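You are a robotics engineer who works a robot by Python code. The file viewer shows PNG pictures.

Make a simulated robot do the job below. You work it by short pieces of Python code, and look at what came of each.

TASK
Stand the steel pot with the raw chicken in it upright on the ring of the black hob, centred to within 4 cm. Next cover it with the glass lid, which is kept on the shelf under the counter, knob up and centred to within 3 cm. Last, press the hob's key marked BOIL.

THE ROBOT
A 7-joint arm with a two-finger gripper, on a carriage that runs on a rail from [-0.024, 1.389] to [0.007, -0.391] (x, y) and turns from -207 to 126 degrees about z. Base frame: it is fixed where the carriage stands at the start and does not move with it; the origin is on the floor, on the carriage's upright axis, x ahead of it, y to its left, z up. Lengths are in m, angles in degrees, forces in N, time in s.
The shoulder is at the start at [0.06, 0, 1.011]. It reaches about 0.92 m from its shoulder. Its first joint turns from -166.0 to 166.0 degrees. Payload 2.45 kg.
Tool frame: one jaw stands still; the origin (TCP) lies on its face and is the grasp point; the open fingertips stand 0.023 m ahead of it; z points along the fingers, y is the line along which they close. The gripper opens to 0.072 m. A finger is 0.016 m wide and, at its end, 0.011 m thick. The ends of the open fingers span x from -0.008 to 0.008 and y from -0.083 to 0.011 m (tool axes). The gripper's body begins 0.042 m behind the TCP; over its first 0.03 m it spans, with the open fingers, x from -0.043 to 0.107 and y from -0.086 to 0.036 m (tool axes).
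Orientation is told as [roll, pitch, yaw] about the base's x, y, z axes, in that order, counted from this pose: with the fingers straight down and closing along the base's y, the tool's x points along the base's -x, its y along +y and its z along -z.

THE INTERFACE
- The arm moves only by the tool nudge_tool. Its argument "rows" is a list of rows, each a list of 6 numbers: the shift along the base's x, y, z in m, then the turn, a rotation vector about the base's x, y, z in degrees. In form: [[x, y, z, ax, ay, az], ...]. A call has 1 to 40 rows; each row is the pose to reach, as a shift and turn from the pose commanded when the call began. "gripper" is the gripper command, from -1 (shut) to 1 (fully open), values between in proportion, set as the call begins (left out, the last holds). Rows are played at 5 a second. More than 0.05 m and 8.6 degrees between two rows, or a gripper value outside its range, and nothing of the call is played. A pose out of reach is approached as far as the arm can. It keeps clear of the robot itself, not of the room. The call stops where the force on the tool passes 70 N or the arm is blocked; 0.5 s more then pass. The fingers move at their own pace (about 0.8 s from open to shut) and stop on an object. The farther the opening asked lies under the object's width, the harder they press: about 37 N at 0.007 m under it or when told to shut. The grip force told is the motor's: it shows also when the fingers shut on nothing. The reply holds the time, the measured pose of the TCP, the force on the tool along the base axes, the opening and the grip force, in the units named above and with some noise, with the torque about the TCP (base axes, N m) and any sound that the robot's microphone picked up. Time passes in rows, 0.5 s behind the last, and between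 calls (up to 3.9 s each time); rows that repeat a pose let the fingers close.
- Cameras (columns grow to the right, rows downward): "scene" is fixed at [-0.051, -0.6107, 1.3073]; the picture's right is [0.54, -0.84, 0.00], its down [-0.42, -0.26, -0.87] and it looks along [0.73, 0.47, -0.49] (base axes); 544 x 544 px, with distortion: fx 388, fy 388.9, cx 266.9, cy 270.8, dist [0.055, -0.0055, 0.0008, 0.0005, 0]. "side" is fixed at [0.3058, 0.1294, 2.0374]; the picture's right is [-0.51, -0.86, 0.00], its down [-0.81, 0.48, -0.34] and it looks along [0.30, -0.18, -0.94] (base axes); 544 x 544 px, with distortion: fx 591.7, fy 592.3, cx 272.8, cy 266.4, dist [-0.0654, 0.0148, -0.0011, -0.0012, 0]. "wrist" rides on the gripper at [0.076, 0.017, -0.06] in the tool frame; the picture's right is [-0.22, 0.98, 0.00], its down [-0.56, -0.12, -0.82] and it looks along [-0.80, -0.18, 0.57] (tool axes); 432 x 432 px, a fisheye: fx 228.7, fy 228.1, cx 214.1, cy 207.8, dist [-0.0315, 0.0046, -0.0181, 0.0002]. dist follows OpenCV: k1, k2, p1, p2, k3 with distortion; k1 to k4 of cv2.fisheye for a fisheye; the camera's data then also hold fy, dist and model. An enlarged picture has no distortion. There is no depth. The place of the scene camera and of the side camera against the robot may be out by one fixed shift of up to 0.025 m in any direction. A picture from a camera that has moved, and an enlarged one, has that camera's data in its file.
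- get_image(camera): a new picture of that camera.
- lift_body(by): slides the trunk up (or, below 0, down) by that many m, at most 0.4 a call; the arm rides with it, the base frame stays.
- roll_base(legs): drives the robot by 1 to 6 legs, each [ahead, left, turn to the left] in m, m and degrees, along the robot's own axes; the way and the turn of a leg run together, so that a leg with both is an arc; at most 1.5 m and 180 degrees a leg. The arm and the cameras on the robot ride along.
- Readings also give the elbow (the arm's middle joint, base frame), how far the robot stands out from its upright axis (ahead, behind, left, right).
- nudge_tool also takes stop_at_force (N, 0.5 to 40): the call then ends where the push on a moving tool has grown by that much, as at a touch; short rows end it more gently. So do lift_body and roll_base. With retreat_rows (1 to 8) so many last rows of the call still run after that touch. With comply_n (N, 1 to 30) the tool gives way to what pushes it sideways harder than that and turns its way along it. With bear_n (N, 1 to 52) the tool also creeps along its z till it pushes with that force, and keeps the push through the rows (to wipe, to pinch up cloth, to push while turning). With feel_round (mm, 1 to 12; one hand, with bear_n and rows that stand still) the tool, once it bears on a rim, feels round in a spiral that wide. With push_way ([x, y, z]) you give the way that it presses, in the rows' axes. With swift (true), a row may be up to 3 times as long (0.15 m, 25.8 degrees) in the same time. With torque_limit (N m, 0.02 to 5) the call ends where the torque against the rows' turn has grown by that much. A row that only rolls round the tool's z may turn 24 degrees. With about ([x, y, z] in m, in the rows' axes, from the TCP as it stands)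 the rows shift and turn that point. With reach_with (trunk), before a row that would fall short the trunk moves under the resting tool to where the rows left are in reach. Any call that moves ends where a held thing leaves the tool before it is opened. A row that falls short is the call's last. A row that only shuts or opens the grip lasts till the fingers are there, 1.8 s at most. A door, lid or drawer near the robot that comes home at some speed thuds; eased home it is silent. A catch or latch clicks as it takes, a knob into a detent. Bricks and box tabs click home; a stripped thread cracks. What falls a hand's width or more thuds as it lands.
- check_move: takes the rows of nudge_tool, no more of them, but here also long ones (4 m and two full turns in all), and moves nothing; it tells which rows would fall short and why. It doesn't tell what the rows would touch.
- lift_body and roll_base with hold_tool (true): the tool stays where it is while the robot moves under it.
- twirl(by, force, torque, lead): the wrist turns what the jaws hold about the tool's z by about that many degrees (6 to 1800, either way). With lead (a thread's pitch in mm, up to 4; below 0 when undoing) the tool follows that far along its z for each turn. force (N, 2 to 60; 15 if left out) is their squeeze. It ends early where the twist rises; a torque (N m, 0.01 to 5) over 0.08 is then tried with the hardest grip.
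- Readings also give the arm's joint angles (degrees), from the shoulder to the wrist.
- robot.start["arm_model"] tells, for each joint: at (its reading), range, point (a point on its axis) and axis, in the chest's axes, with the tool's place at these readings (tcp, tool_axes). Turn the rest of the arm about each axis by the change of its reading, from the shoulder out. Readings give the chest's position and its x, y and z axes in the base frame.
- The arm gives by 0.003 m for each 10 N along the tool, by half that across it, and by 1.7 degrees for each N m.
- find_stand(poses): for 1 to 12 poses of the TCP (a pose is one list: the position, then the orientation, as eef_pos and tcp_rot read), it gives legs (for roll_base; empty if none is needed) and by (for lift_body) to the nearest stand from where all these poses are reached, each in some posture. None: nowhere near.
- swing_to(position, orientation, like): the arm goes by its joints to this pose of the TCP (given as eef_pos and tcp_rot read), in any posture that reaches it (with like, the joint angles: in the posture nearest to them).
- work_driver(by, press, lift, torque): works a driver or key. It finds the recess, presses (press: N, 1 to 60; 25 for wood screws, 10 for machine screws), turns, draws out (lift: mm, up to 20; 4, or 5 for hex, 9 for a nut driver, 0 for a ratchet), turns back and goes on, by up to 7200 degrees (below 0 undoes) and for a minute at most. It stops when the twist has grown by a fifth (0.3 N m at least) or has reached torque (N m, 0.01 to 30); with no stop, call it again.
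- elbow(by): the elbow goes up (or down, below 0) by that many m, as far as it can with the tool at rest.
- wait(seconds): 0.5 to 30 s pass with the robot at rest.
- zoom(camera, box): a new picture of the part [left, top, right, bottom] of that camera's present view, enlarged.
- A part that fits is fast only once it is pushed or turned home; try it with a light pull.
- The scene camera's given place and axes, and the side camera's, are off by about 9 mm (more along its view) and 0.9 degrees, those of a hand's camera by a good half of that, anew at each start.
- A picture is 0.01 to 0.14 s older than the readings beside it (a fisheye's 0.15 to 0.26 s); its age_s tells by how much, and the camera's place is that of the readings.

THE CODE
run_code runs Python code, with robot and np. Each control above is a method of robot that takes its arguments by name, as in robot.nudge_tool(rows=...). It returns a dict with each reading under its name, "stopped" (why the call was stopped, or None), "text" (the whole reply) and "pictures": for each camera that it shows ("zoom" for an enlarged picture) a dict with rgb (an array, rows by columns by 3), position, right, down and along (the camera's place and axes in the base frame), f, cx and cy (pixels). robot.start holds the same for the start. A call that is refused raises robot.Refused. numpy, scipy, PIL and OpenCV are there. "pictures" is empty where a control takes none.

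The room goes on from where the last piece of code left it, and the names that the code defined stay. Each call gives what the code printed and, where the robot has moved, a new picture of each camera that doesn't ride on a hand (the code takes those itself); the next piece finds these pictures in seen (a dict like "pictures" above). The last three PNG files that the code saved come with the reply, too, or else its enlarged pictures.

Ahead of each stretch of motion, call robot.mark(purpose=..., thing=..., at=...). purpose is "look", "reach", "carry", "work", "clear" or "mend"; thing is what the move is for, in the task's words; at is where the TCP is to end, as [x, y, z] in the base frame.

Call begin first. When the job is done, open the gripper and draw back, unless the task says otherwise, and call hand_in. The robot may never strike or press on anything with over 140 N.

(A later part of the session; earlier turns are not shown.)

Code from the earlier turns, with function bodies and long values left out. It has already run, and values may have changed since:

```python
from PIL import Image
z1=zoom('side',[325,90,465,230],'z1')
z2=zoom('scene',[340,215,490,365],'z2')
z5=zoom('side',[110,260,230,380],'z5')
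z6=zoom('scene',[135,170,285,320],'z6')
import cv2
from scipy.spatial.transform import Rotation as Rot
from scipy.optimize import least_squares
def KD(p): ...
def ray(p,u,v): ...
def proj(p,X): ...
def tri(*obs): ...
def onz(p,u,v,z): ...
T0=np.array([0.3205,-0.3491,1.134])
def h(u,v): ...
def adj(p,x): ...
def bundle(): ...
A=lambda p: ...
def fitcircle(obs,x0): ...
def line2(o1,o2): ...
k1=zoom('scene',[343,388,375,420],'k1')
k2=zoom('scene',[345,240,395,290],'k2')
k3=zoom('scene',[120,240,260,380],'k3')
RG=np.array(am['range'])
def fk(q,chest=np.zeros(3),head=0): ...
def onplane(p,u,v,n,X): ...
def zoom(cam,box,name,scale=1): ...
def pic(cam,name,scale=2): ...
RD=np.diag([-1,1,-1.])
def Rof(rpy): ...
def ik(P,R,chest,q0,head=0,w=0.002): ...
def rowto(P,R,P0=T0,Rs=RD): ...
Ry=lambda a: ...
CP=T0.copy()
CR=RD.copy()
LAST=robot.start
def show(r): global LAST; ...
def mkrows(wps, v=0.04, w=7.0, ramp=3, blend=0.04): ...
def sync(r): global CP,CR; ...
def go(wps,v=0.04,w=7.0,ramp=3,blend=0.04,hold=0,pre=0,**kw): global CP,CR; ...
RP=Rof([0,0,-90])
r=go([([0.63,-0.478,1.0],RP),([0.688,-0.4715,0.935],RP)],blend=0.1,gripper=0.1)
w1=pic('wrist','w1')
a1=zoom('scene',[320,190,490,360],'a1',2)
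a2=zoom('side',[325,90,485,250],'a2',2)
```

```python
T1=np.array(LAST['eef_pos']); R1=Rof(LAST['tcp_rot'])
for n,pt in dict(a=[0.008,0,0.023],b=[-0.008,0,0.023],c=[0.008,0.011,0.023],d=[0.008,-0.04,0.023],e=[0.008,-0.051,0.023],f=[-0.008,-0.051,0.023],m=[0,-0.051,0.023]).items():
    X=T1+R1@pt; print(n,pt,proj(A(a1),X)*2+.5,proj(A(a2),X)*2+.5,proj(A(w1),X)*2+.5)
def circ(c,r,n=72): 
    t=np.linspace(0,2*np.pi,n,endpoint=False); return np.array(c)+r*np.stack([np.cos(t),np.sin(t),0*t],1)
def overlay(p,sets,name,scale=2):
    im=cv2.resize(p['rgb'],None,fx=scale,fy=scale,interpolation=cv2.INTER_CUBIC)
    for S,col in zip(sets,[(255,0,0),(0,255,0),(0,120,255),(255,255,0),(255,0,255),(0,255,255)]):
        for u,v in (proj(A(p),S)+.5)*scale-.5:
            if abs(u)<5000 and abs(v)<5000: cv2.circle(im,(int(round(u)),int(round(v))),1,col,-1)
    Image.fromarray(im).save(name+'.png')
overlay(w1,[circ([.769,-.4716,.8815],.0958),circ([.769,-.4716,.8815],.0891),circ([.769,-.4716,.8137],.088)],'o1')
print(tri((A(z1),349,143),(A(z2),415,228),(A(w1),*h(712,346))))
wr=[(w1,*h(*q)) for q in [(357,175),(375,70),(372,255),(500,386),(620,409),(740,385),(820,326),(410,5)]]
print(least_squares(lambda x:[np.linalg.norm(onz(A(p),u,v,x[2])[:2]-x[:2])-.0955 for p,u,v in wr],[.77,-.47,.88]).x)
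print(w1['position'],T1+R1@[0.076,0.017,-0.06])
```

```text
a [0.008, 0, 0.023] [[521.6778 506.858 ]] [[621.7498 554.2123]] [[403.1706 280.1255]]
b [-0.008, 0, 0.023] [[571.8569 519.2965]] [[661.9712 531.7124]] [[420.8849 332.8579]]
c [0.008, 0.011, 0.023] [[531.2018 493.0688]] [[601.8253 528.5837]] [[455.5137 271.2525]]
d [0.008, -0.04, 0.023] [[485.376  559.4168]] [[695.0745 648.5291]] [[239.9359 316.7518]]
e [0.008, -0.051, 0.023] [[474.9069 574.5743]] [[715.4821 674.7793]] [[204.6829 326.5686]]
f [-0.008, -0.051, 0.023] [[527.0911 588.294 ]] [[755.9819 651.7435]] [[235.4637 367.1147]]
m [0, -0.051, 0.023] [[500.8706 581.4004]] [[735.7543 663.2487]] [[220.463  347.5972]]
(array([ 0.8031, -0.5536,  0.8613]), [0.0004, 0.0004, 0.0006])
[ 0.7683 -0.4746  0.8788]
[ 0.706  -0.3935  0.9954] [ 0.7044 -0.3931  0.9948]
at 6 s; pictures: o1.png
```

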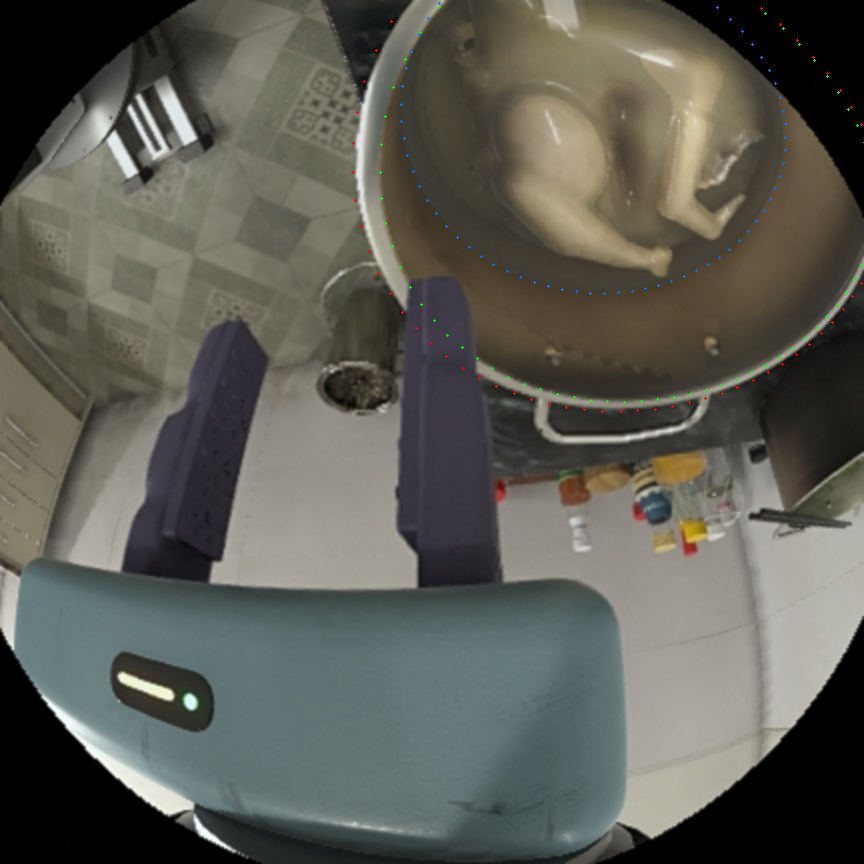

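```python
r=go([([0.685,-0.4735,0.872],RP),([0.6808,-0.4738,0.8455],RP)],v=0.02,ramp=2,blend=0.015)
r=robot.nudge_tool(rows=[[0]*6],gripper=-1); show(r)
w2=pic('wrist','w2'); a1=zoom('scene',[320,190,490,360],'a1',2)
```

```text
7 rows
{'stopped': None, 'time': 7.8, 'eef_pos': [0.683, -0.4735, 0.8473], 'tcp_rot': [0.0, 0.0, -90.3], 'wrist_force': [5.7, 0.4, 2.6], 'wrist_torque': [0.03, -0.14, -0.03], 'grip_width': 0.04, 'grip_force': 0.0, 'joint angles': [24.1, 62.4, 1.3, 58.9, -20.2, 68.8, 48.5], 'elbow': [0.409, -0.3583, 1.1644], 'chest position': [0.0029, -0.2052, 1.0101], 'robot x, y, heading': [0.0043, -0.2031, -0.2]}
   ["joints allow a turn about the tool's z of: [180.0, -240.0]"]
{'stopped': None, 'time': 8.7, 'eef_pos': [0.6818, -0.4757, 0.847], 'tcp_rot': [1.2, -0.1, -91.2], 'wrist_force': [0.7, -1.5, 1.6], 'wrist_torque': [-0.01, -0.61, -0.54], 'grip_width': 0.0034, 'grip_force': 34.4, 'joint angles': [24.5, 61.8, 1.5, 60.5, -19.1, 66.3, 49.9], 'elbow': [0.4057, -0.3602, 1.1674], 'chest position': [0.0026, -0.2052, 1.0101], 'robot x, y, heading': [0.0043, -0.2031, -0.2]}
   ['mean force: [4.07, -0.66, 1.97]', "joints allow a turn about the tool's z of: [180.0, -240.0]"]
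at 9 s; pictures: scene, side, w2.png, a1.png
```

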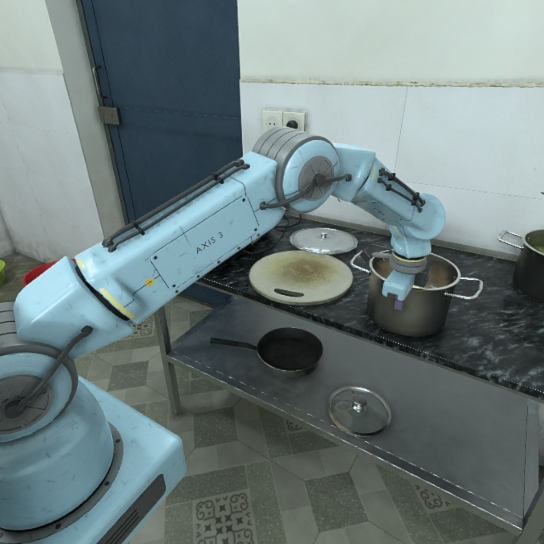

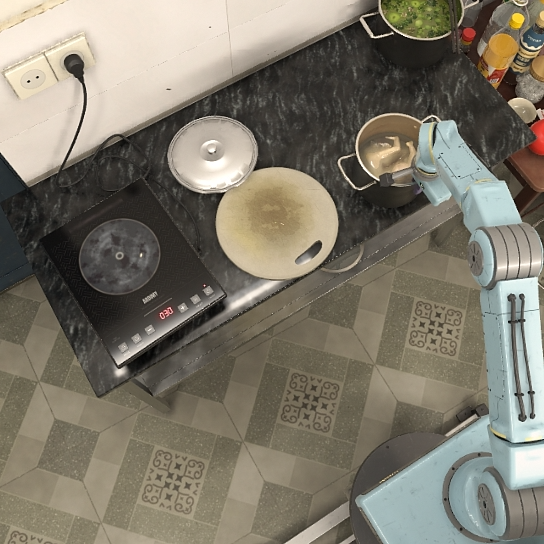

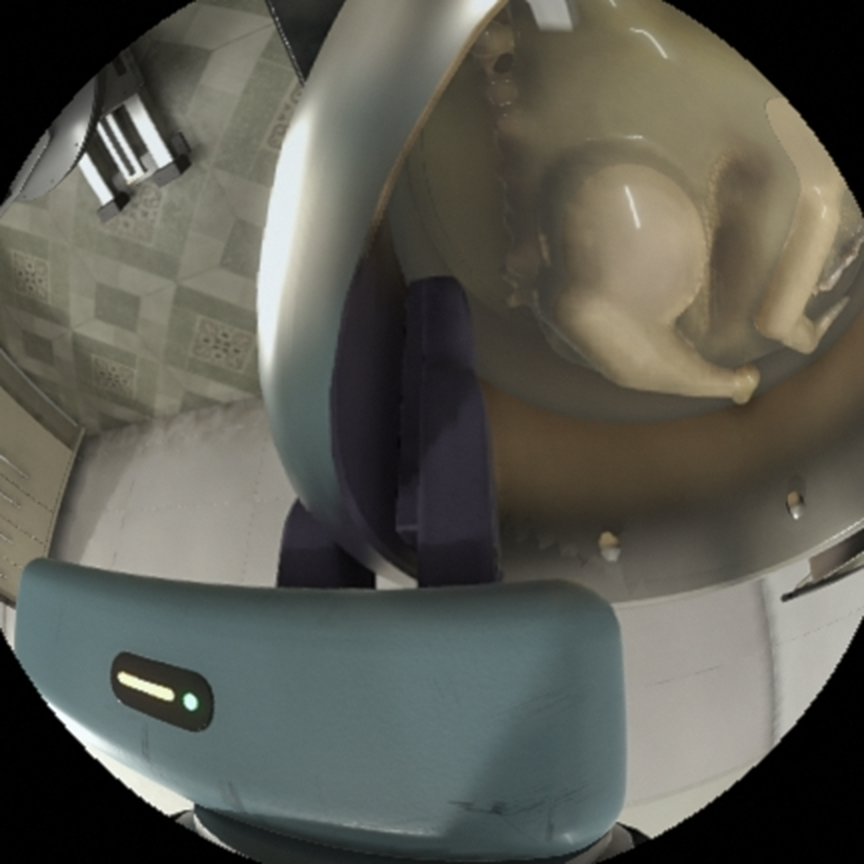

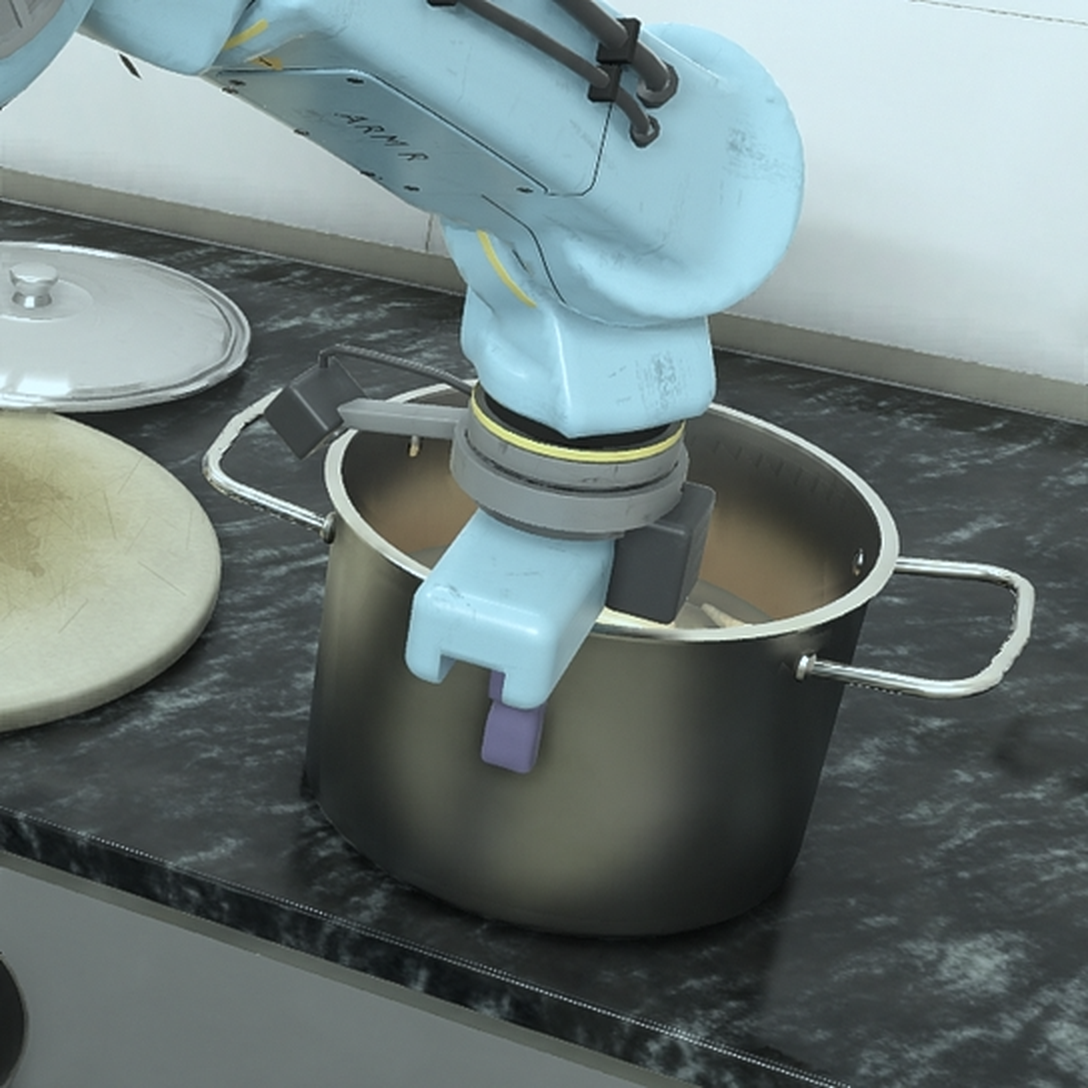

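```python
robot.mark(purpose='carry',thing='steel pot with the raw chicken',at=[0.793,0.183,0.912])
r=go([(CP+[0,0,0.035],Ry(-2.5)@RP)],v=0.008,ramp=2)
w3=pic('wrist','w3'); a1=zoom('scene',[320,180,490,350],'a1',2); a2=zoom('side',[325,80,485,240],'a2',2)
```

```text
7 rows
{'stopped': None, 'time': 10.9, 'eef_pos': [0.6792, -0.4751, 0.8803], 'tcp_rot': [1.9, 0.0, -90.1], 'wrist_force': [0.2, -0.4, -12.8], 'wrist_torque': [-0.06, 1.13, 0.02], 'grip_width': 0.0026, 'grip_force': 34.5, 'joint angles': [25.1, 58.2, 2.6, 61.3, -20.8, 69.0, 48.4], 'elbow': [0.3964, -0.3589, 1.1895], 'chest position': [0.0044, -0.2045, 1.007], 'robot x, y, heading': [0.0043, -0.2031, -0.2]}
   ["joints allow a turn about the tool's z of: [200.0, -240.0]"]
at 11 s; pictures: scene, side, w3.png, a1.png, a2.png
```

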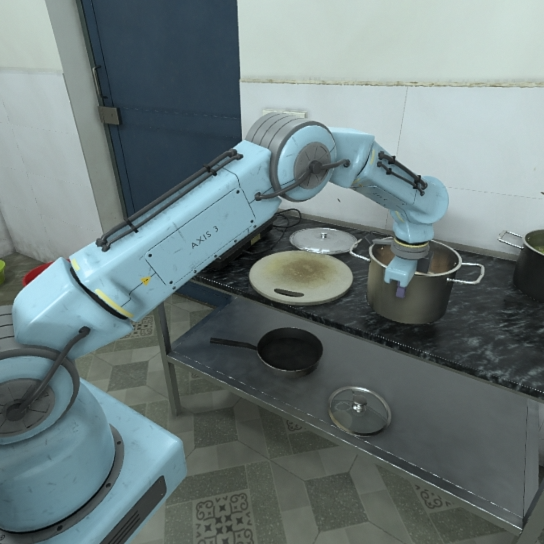

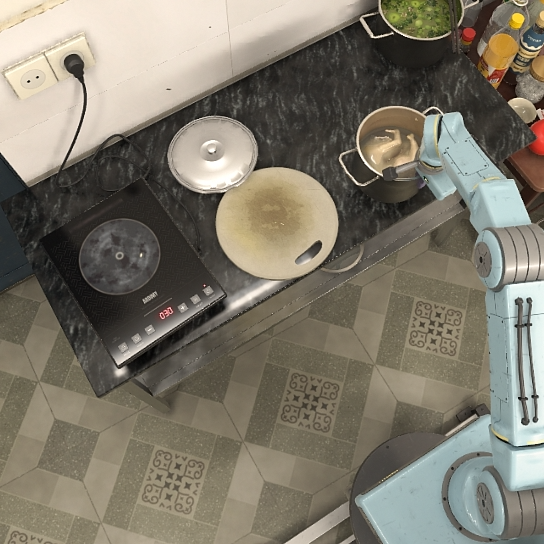

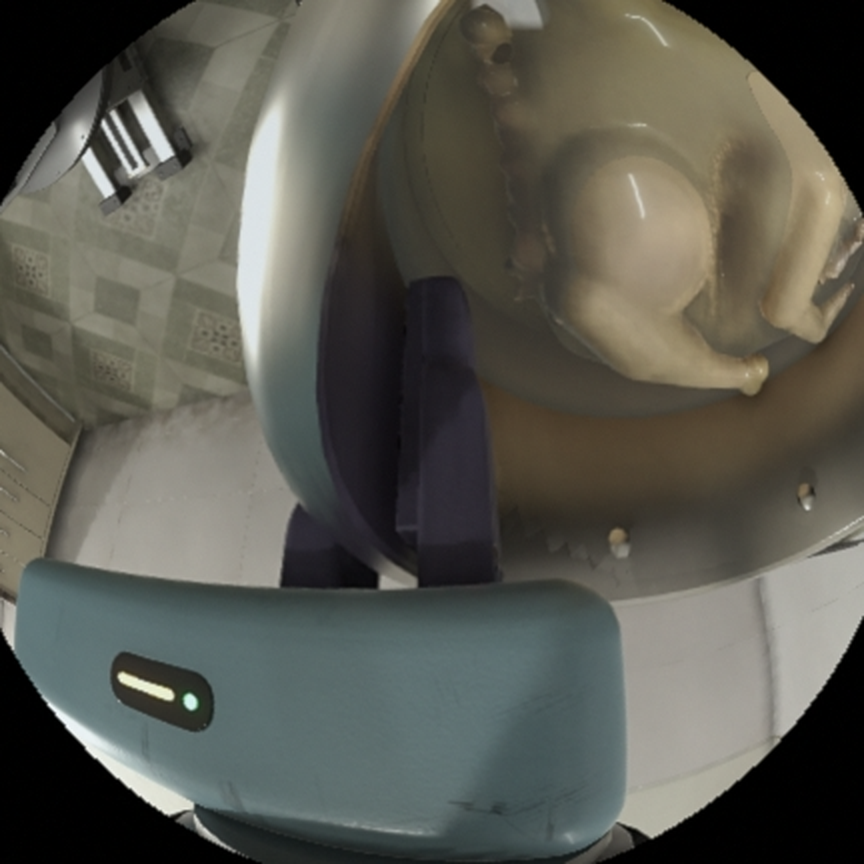

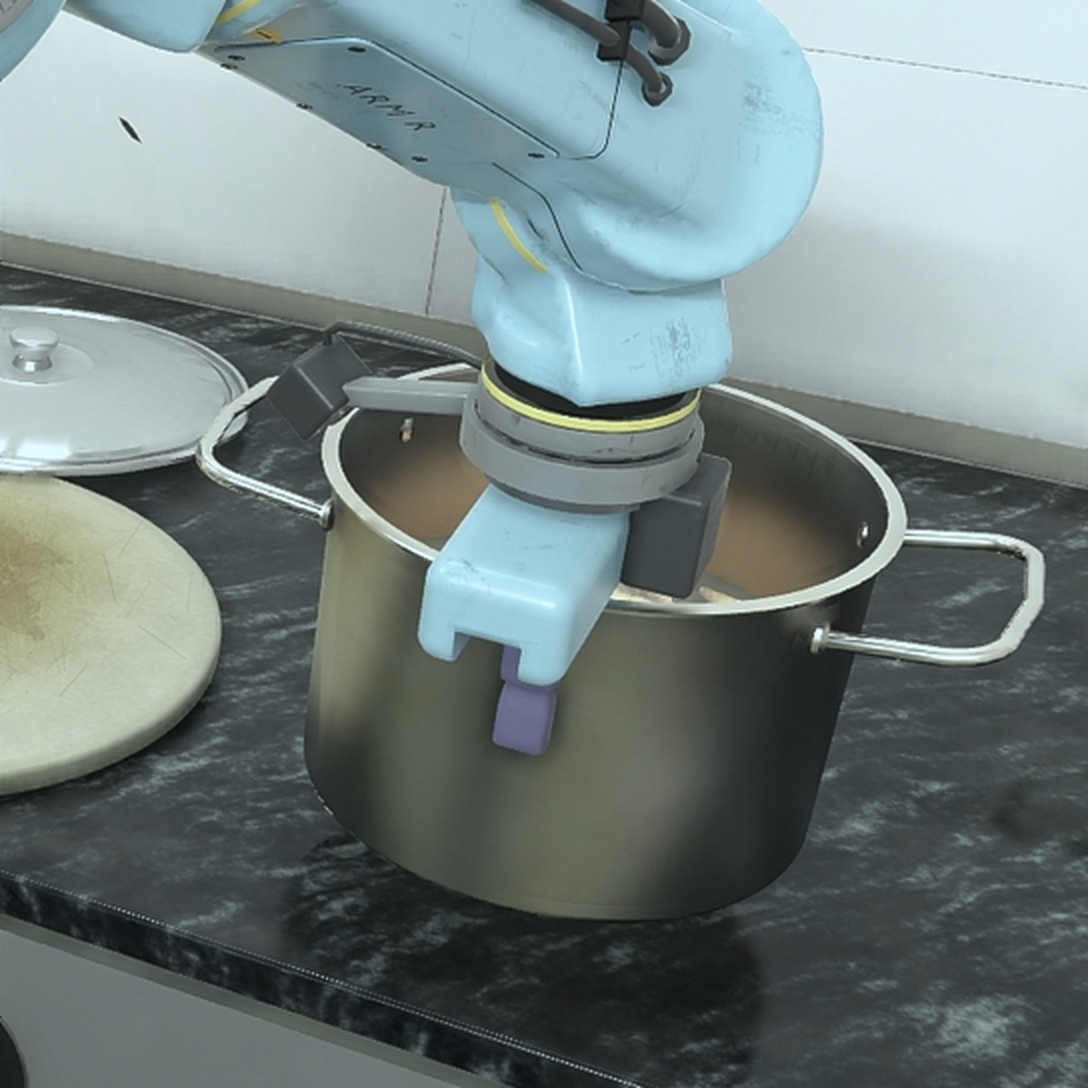

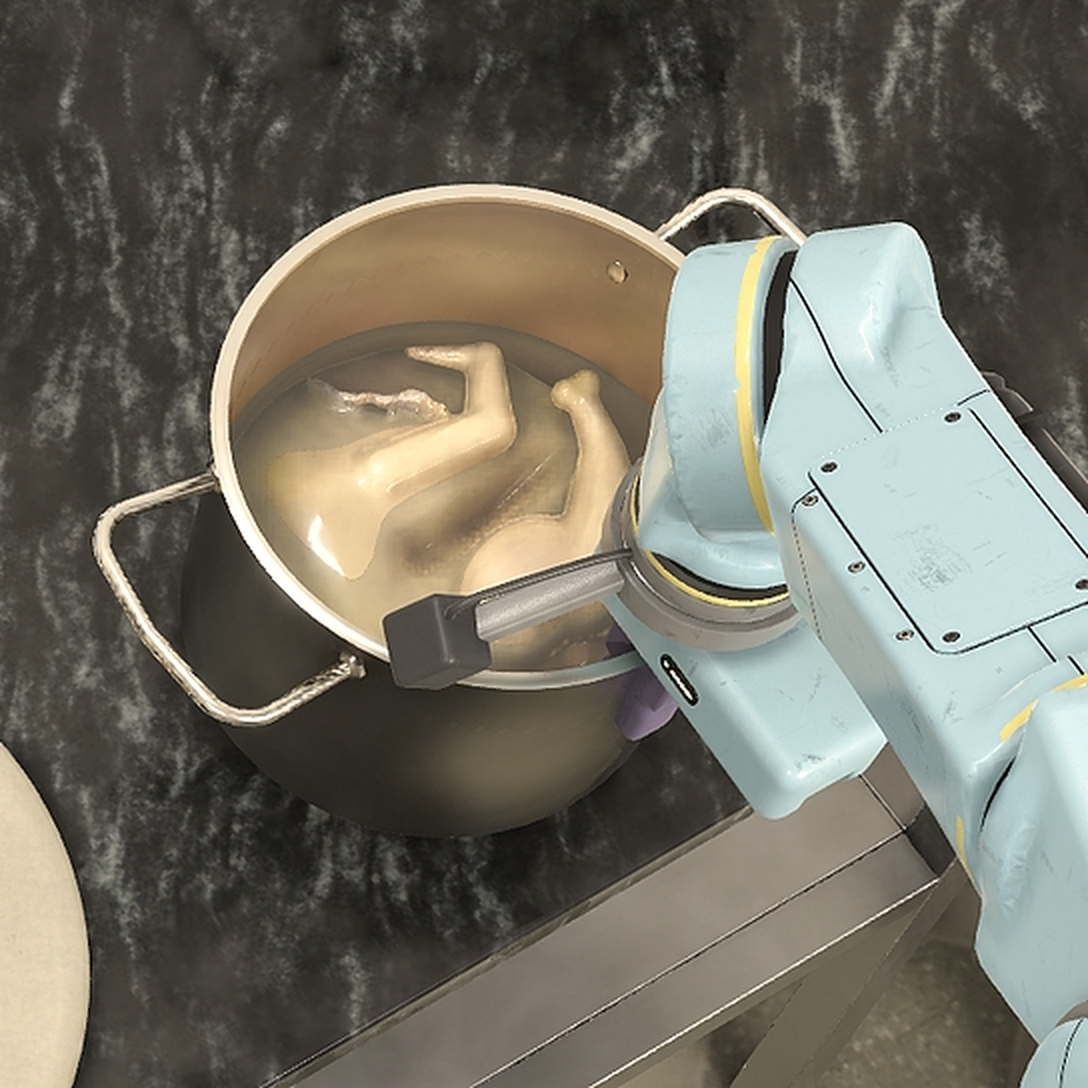

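```python
def fit3(obs,c0,r):
    def res(x):
        n=np.array([x[3],x[4],1.])
        return [np.linalg.norm(onplane(A(p),u,v,n,x[:3])-x[:3])-r for p,u,v in obs]
    s=least_squares(res,np.r_[c0,0,0]); return s.x[:3],np.degrees(np.arctan(s.x[3:])),np.round(s.fun,4)
o=[(a2,*h(*q)) for q in [(210,415),(480,183),(300,243),(640,226),(255,560),(380,660),(540,689),(620,676)]]+[(a1,*h(*q)) for q in [(322,455),(907,520),(680,614),(820,597),(820,424),(740,388),(440,366),(400,547)]]
print(fit3(o,[.77,-.47,.91],.0955))
print(tri((A(a2),*h(617,271)),(A(a1),*h(864,534)),(A(w3),*h(807,496))))
print(tri((A(a2),*h(352,665)),(A(a1),*h(326,515))))
```

```text
(array([ 0.7645, -0.4666,  0.9153]), array([-0.7953,  0.263 ]), array([-0.0001, -0.0002, -0.0007, -0.001 ,  0.0005, -0.0001, -0.0007,  0.    , -0.001 ,  0.0003, -0.0001, -0.0003, -0.0008,  0.0011, -0.0003,  0.0003]))
(array([ 0.8048, -0.5477,  0.894 ]), [0.0005, 0.0017, 0.0016])
(array([ 0.7247, -0.3848,  0.8948]), [0.0004, 0.0004])
at 11 s; pictures: none, as the robot has not moved
```

```python
def body(fn,**kw):
    global CP,CR
    p0=np.array(LAST['eef_pos']); r=fn(**kw); show(r); CP=CP+np.array(r['eef_pos'])-p0; return r
robot.mark(purpose='carry',thing='steel pot with the raw chicken',at=[0.789,0.175,0.912])
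r=body(robot.lift_body,by=0.075)
assert r['stopped'] is None and r['wrist_force'][2]<-10
r=body(robot.roll_base,legs=[[-0.0065,0.372,0]])
assert r['stopped'] is None and r['wrist_force'][2]<-10
tgt=np.array([0.790,0.176,0.935])
wps=[([0.772,0.15,CP[2]],CR),(tgt,CR)]
print(robot.check_move(rows=mkrows(wps,v=0.025,ramp=4).tolist())['text'])
r=go(wps,v=0.025,ramp=4)
w4=pic('wrist','w4'); a1=zoom('scene',[135,130,295,290],'a1',2); a2=zoom('side',[10,150,230,370],'a2',2)
```

```text
{'stopped': None, 'time': 13.2, 'eef_pos': [0.6807, -0.4742, 0.955], 'tcp_rot': [2.2, 0.3, -89.8], 'wrist_force': [0.1, 0.7, -13.0], 'wrist_torque': [-0.07, 1.15, 0.04], 'grip_width': 0.0026, 'grip_force': 34.4, 'joint angles': [24.5, 57.8, 1.1, 61.3, -18.9, 69.4, 46.7], 'elbow': [0.394, -0.353, 1.2641], 'chest position': [0.0032, -0.2043, 1.0761], 'robot x, y, heading': [0.0043, -0.2031, -0.2]}
{'stopped': None, 'time': 16.1, 'eef_pos': [0.6737, -0.1075, 0.9544], 'tcp_rot': [2.3, 0.2, -89.7], 'wrist_force': [0.3, 0.9, -13.6], 'wrist_torque': [-0.1, 1.1, 0.04], 'grip_width': 0.0026, 'grip_force': 34.8, 'joint angles': [24.5, 57.7, 1.1, 61.5, -18.7, 69.0, 46.8], 'elbow': [0.3874, 0.0136, 1.2616], 'chest position': [-0.0022, 0.1612, 1.0757], 'robot x, y, heading': [-0.0009, 0.1634, 0.2]}
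every row is in reach
17 rows
{'stopped': None, 'time': 20.6, 'eef_pos': [0.7836, 0.1746, 0.9336], 'tcp_rot': [2.2, 0.3, -89.8], 'wrist_force': [0.3, -0.9, -13.2], 'wrist_torque': [-0.12, 1.14, -0.03], 'grip_width': 0.0026, 'grip_force': 34.5, 'joint angles': [-1.8, 71.6, -3.7, 34.4, -20.7, 85.1, 64.8], 'elbow': [0.456, 0.1747, 1.1696], 'chest position': [-0.0023, 0.1617, 1.0757], 'robot x, y, heading': [-0.0009, 0.1638, 0.2]}
   ["joints allow a turn about the tool's z of: [120.0, -240.0]"]
at 23 s; pictures: scene, side, w4.png, a1.png, a2.png
```

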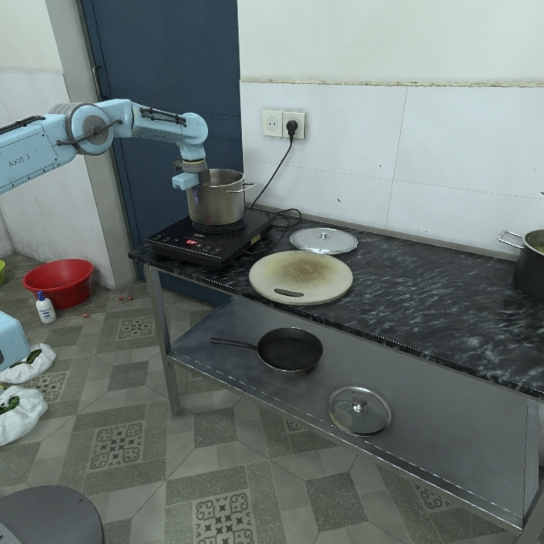

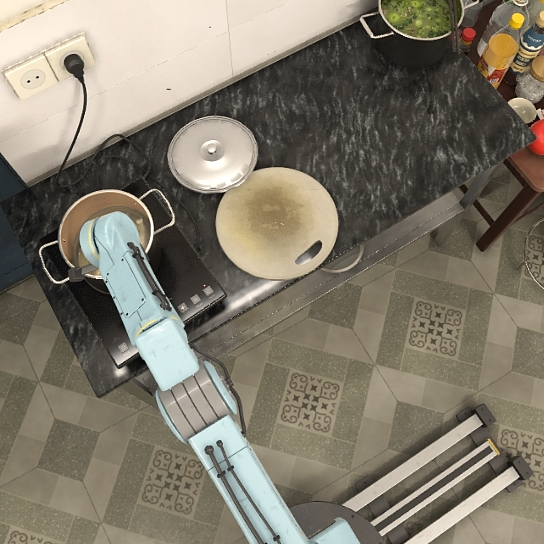

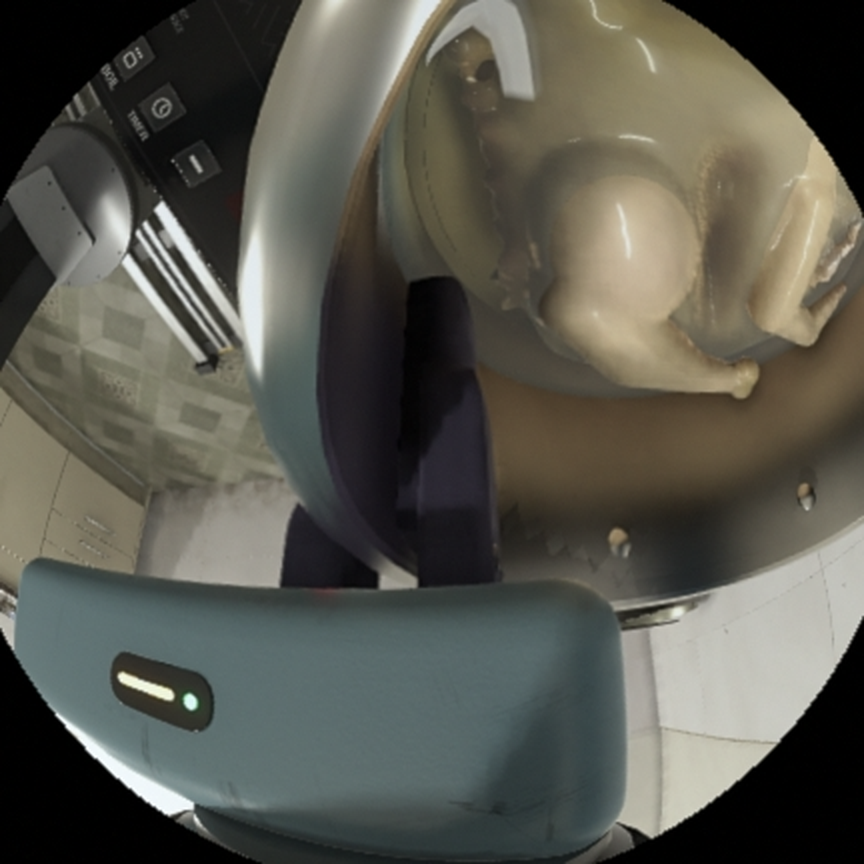

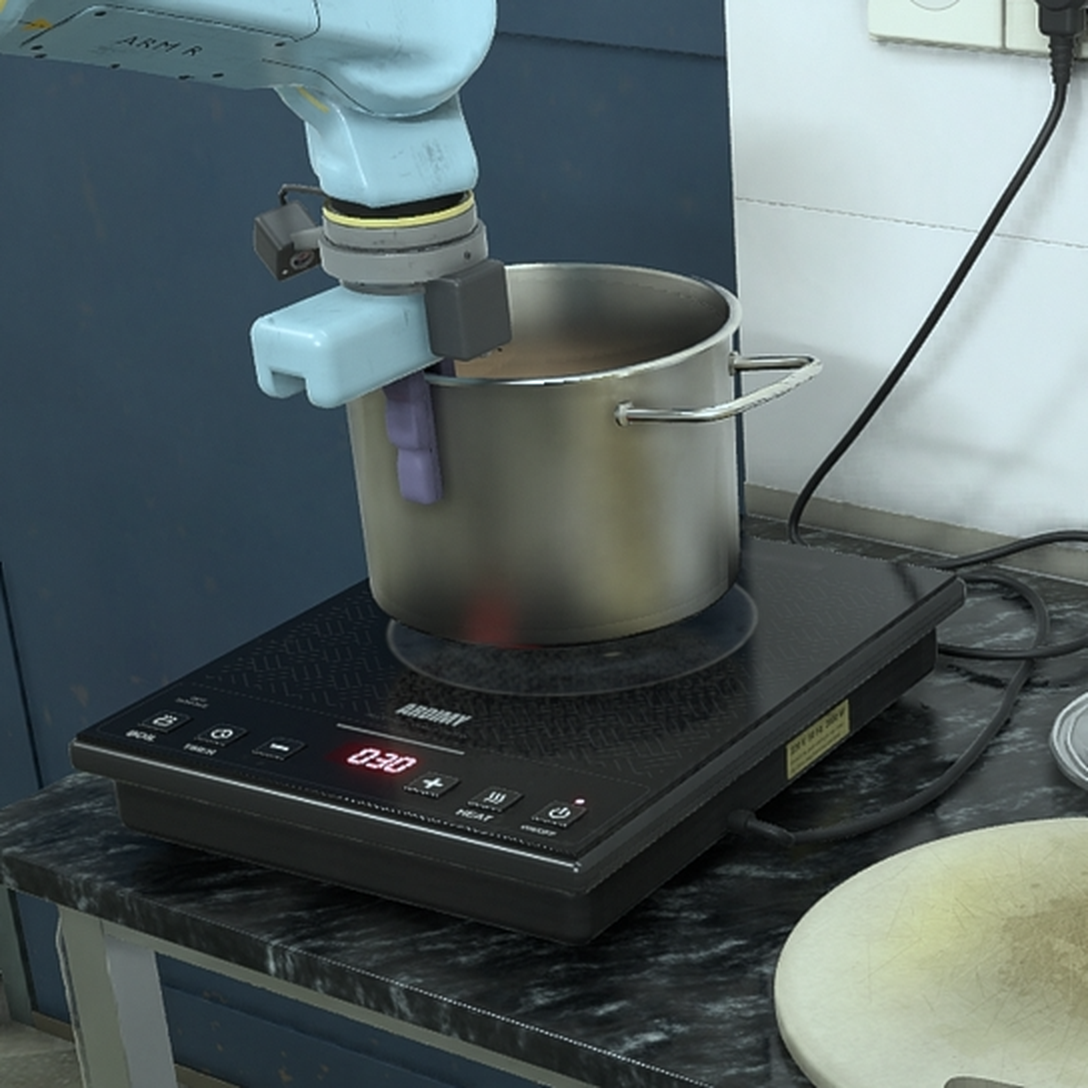

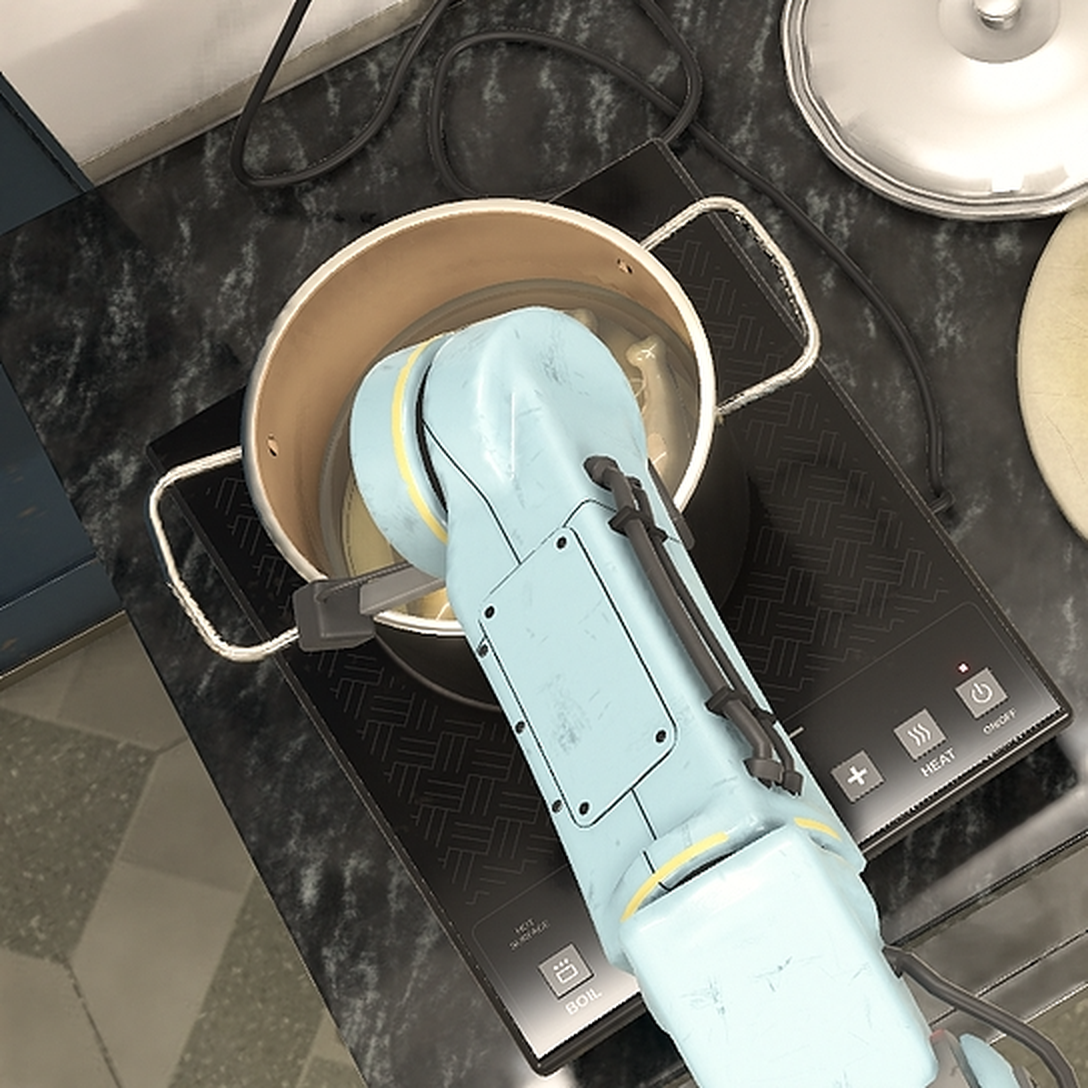

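```python
o=[(a2,*h(*q)) for q in [(242,430),(500,198),(718,395),(330,258),(640,243),(690,502),(280,550),(440,637)]]+[(a1,*h(*q)) for q in [(742,312),(570,263),(510,385),(680,274),(680,361)]]
print(fit3(o,[.87,.18,.97],.0955))
print('boil',tri((A(z5),62,395),(A(z6),87,241),(A(w4),*h(133,58))), onz(A(w4),*h(133,58),0.815))
print('timer',tri((A(z5),122,355),(A(z6),119,246.5),(A(w4),*h(162,108))), onz(A(w4),*h(162,108),0.815))
print(robot.check_move(rows=[[0.005,0,-0.012,0,0,0],[0.008,0,-0.02,0,0,0],[0.01,0,-0.03,0,0,0]])['text'])
```

```text
(array([0.8689, 0.1793, 0.9687]), array([-0.6927, -0.3466]), array([-0.0001,  0.0005,  0.0002,  0.0009,  0.0002,  0.0001, -0.0005,  0.0009, -0.0008, -0.0001, -0.0002, -0.0001,  0.0003]))
boil (array([0.6923, 0.2671, 0.8141]), [0.0005, 0.0004, 0.0002]) [0.693  0.2672 0.815 ]
timer (array([0.696 , 0.2345, 0.8147]), [0.0008, 0.0009, 0.0009]) [0.6961 0.2355 0.815 ]
every row is in reach
at 28 s; pictures: scene, side
```

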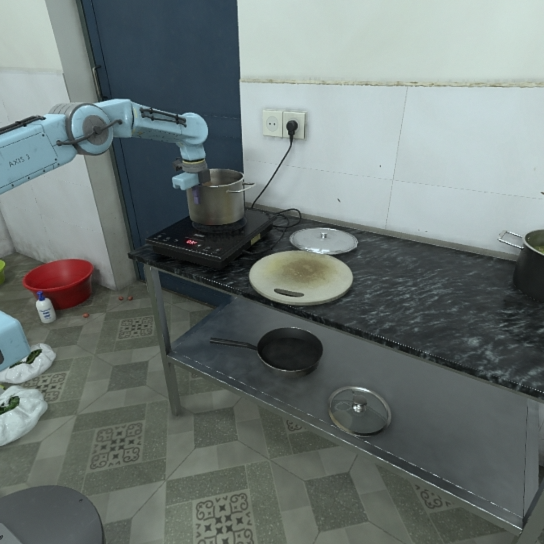

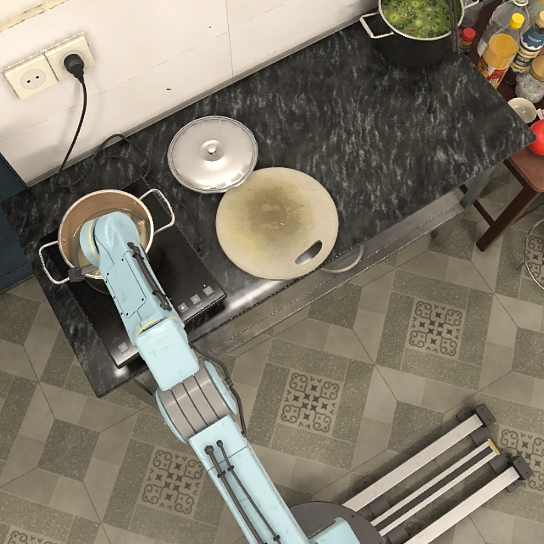

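```python
robot.mark(purpose='carry',thing='steel pot with the raw chicken',at=[0.792,0.178,0.910])
Rn=Ry(0.6)@CR
r=go([(CP+[0.008,0.003,-0.015],Rn),(CP+[0.008,0.003,-0.034],Rn)],v=0.004,ramp=1,blend=0.004,stop_at_force=9)
w5=pic('wrist','w5'); a1=zoom('scene',[135,130,295,290],'a1',2)
```

```text
11 rows
{'stopped': "stopped in row 11: the force on the tool changed by as much as was asked; the commanded pose now lies on the row's line, as far along as the tool got", 'time': 30.9, 'eef_pos': [0.7879, 0.1811, 0.9081], 'tcp_rot': [1.9, -0.1, -89.8], 'wrist_force': [0.4, -0.6, -10.6], 'wrist_torque': [-0.08, 1.12, 0.01], 'grip_width': 0.0026, 'grip_force': 33.7, 'joint angles': [-2.3, 75.0, -4.0, 31.2, -20.7, 85.3, 65.2], 'elbow': [0.4556, 0.1762, 1.1443], 'chest position': [-0.0024, 0.1618, 1.0769], 'robot x, y, heading': [-0.0009, 0.1638, 0.2]}
   ["joints allow a turn about the tool's z of: [110.0, -240.0]", "stopped in row 11: the force on the tool changed by as much as was asked; the commanded pose now lies on the row's line, as far along as the tool got"]
at 31 s; pictures: scene, side, w5.png, a1.png
```

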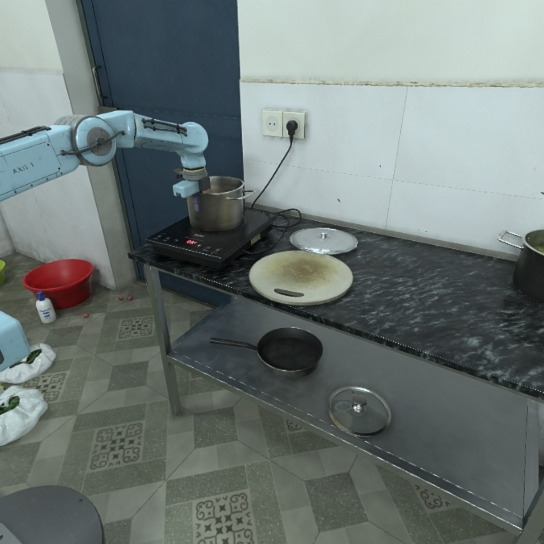

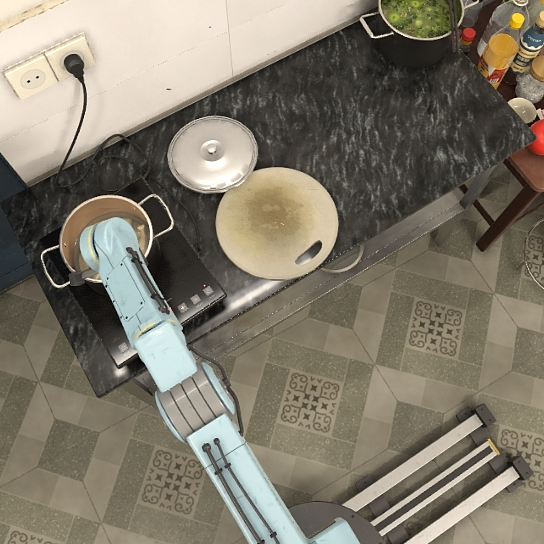

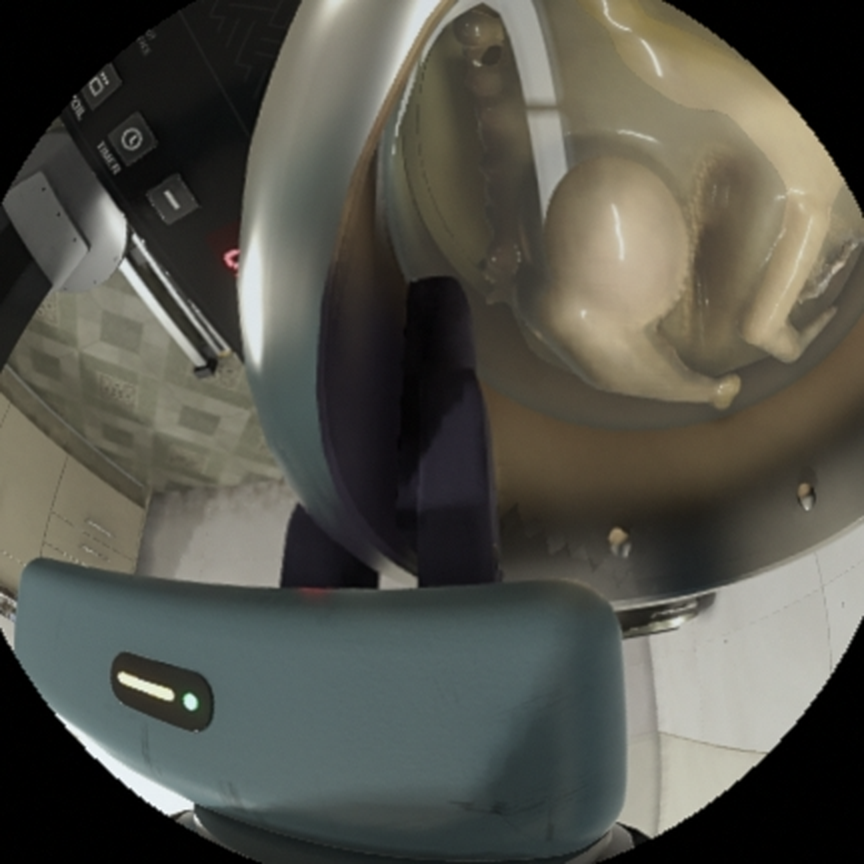

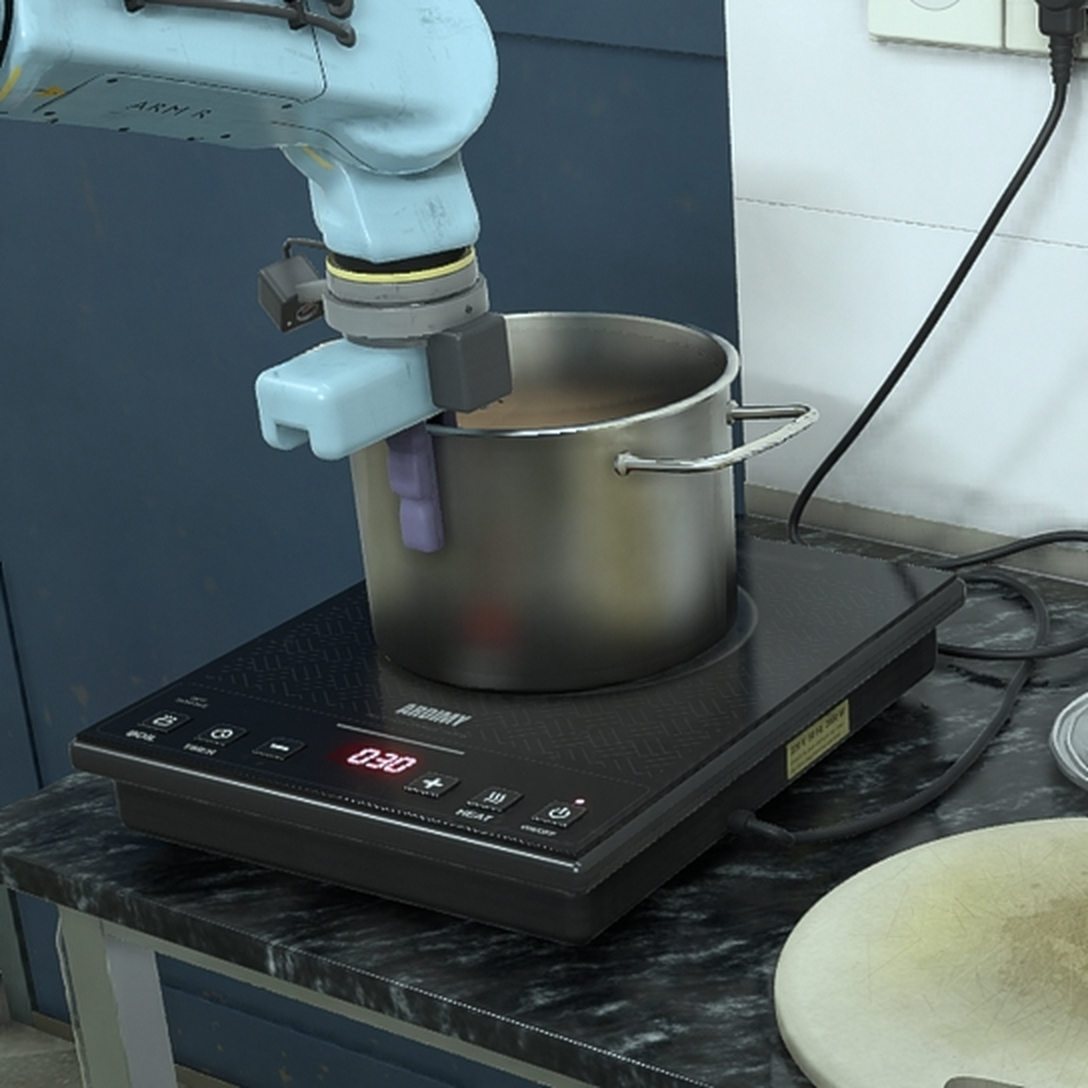

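```python
r=go([(CP+[0,0,-0.003],Ry(0.9)@CR)],v=0.002,ramp=0)
assert r['wrist_force'][2]>-9
robot.mark(purpose='clear',thing='steel pot with the raw chicken',at=[0.79,0.181,1.0])
r=robot.nudge_tool(rows=[[0]*6],gripper=-0.2); show(r); sync(r)
RL=Ry(-40)@RD
wps=[(CP+[0.003,0,0.03],Ry(-2.5)@RP),(CP+[0.003,0,0.10],Ry(-9)@RP),([0.56,0.014,1.0],RL)]
print(robot.check_move(rows=mkrows(wps,v=0.03,blend=0.025).tolist())['text'])
w5=pic('wrist','w5'); a1=zoom('scene',[135,130,295,290],'a1',2)
```

```text
2 rows
{'stopped': None, 'time': 31.5, 'eef_pos': [0.788, 0.1809, 0.9082], 'tcp_rot': [1.8, 0.1, -89.6], 'wrist_force': [2.1, 1.3, -2.6], 'wrist_torque': [-0.15, 0.86, 0.01], 'grip_width': 0.0026, 'grip_force': 34.9, 'joint angles': [-2.2, 75.6, -4.1, 30.0, -20.9, 86.4, 64.6], 'elbow': [0.4605, 0.1722, 1.1439], 'chest position': [-0.0027, 0.162, 1.0771], 'robot x, y, heading': [-0.0009, 0.1639, 0.2]}
   ["joints allow a turn about the tool's z of: [110.0, -240.0]"]
{'stopped': None, 'time': 33.3, 'eef_pos': [0.7841, 0.1796, 0.9085], 'tcp_rot': [2.0, 0.1, -89.6], 'wrist_force': [0.3, 0.1, -0.4], 'wrist_torque': [-0.01, -0.01, 0.02], 'grip_width': 0.0288, 'grip_force': 0.1, 'joint angles': [-2.2, 74.0, -3.8, 33.6, -20.2, 83.7, 65.6], 'elbow': [0.4546, 0.1752, 1.1519], 'chest position': [-0.0044, 0.1621, 1.0768], 'robot x, y, heading': [-0.0009, 0.1638, 0.2]}
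   ['mean force: [0.0, -0.09, -3.17]', "joints allow a turn about the tool's z of: [120.0, -240.0]"]
every row is in reach
at 33 s; pictures: scene, side, w5.png, a1.png
```

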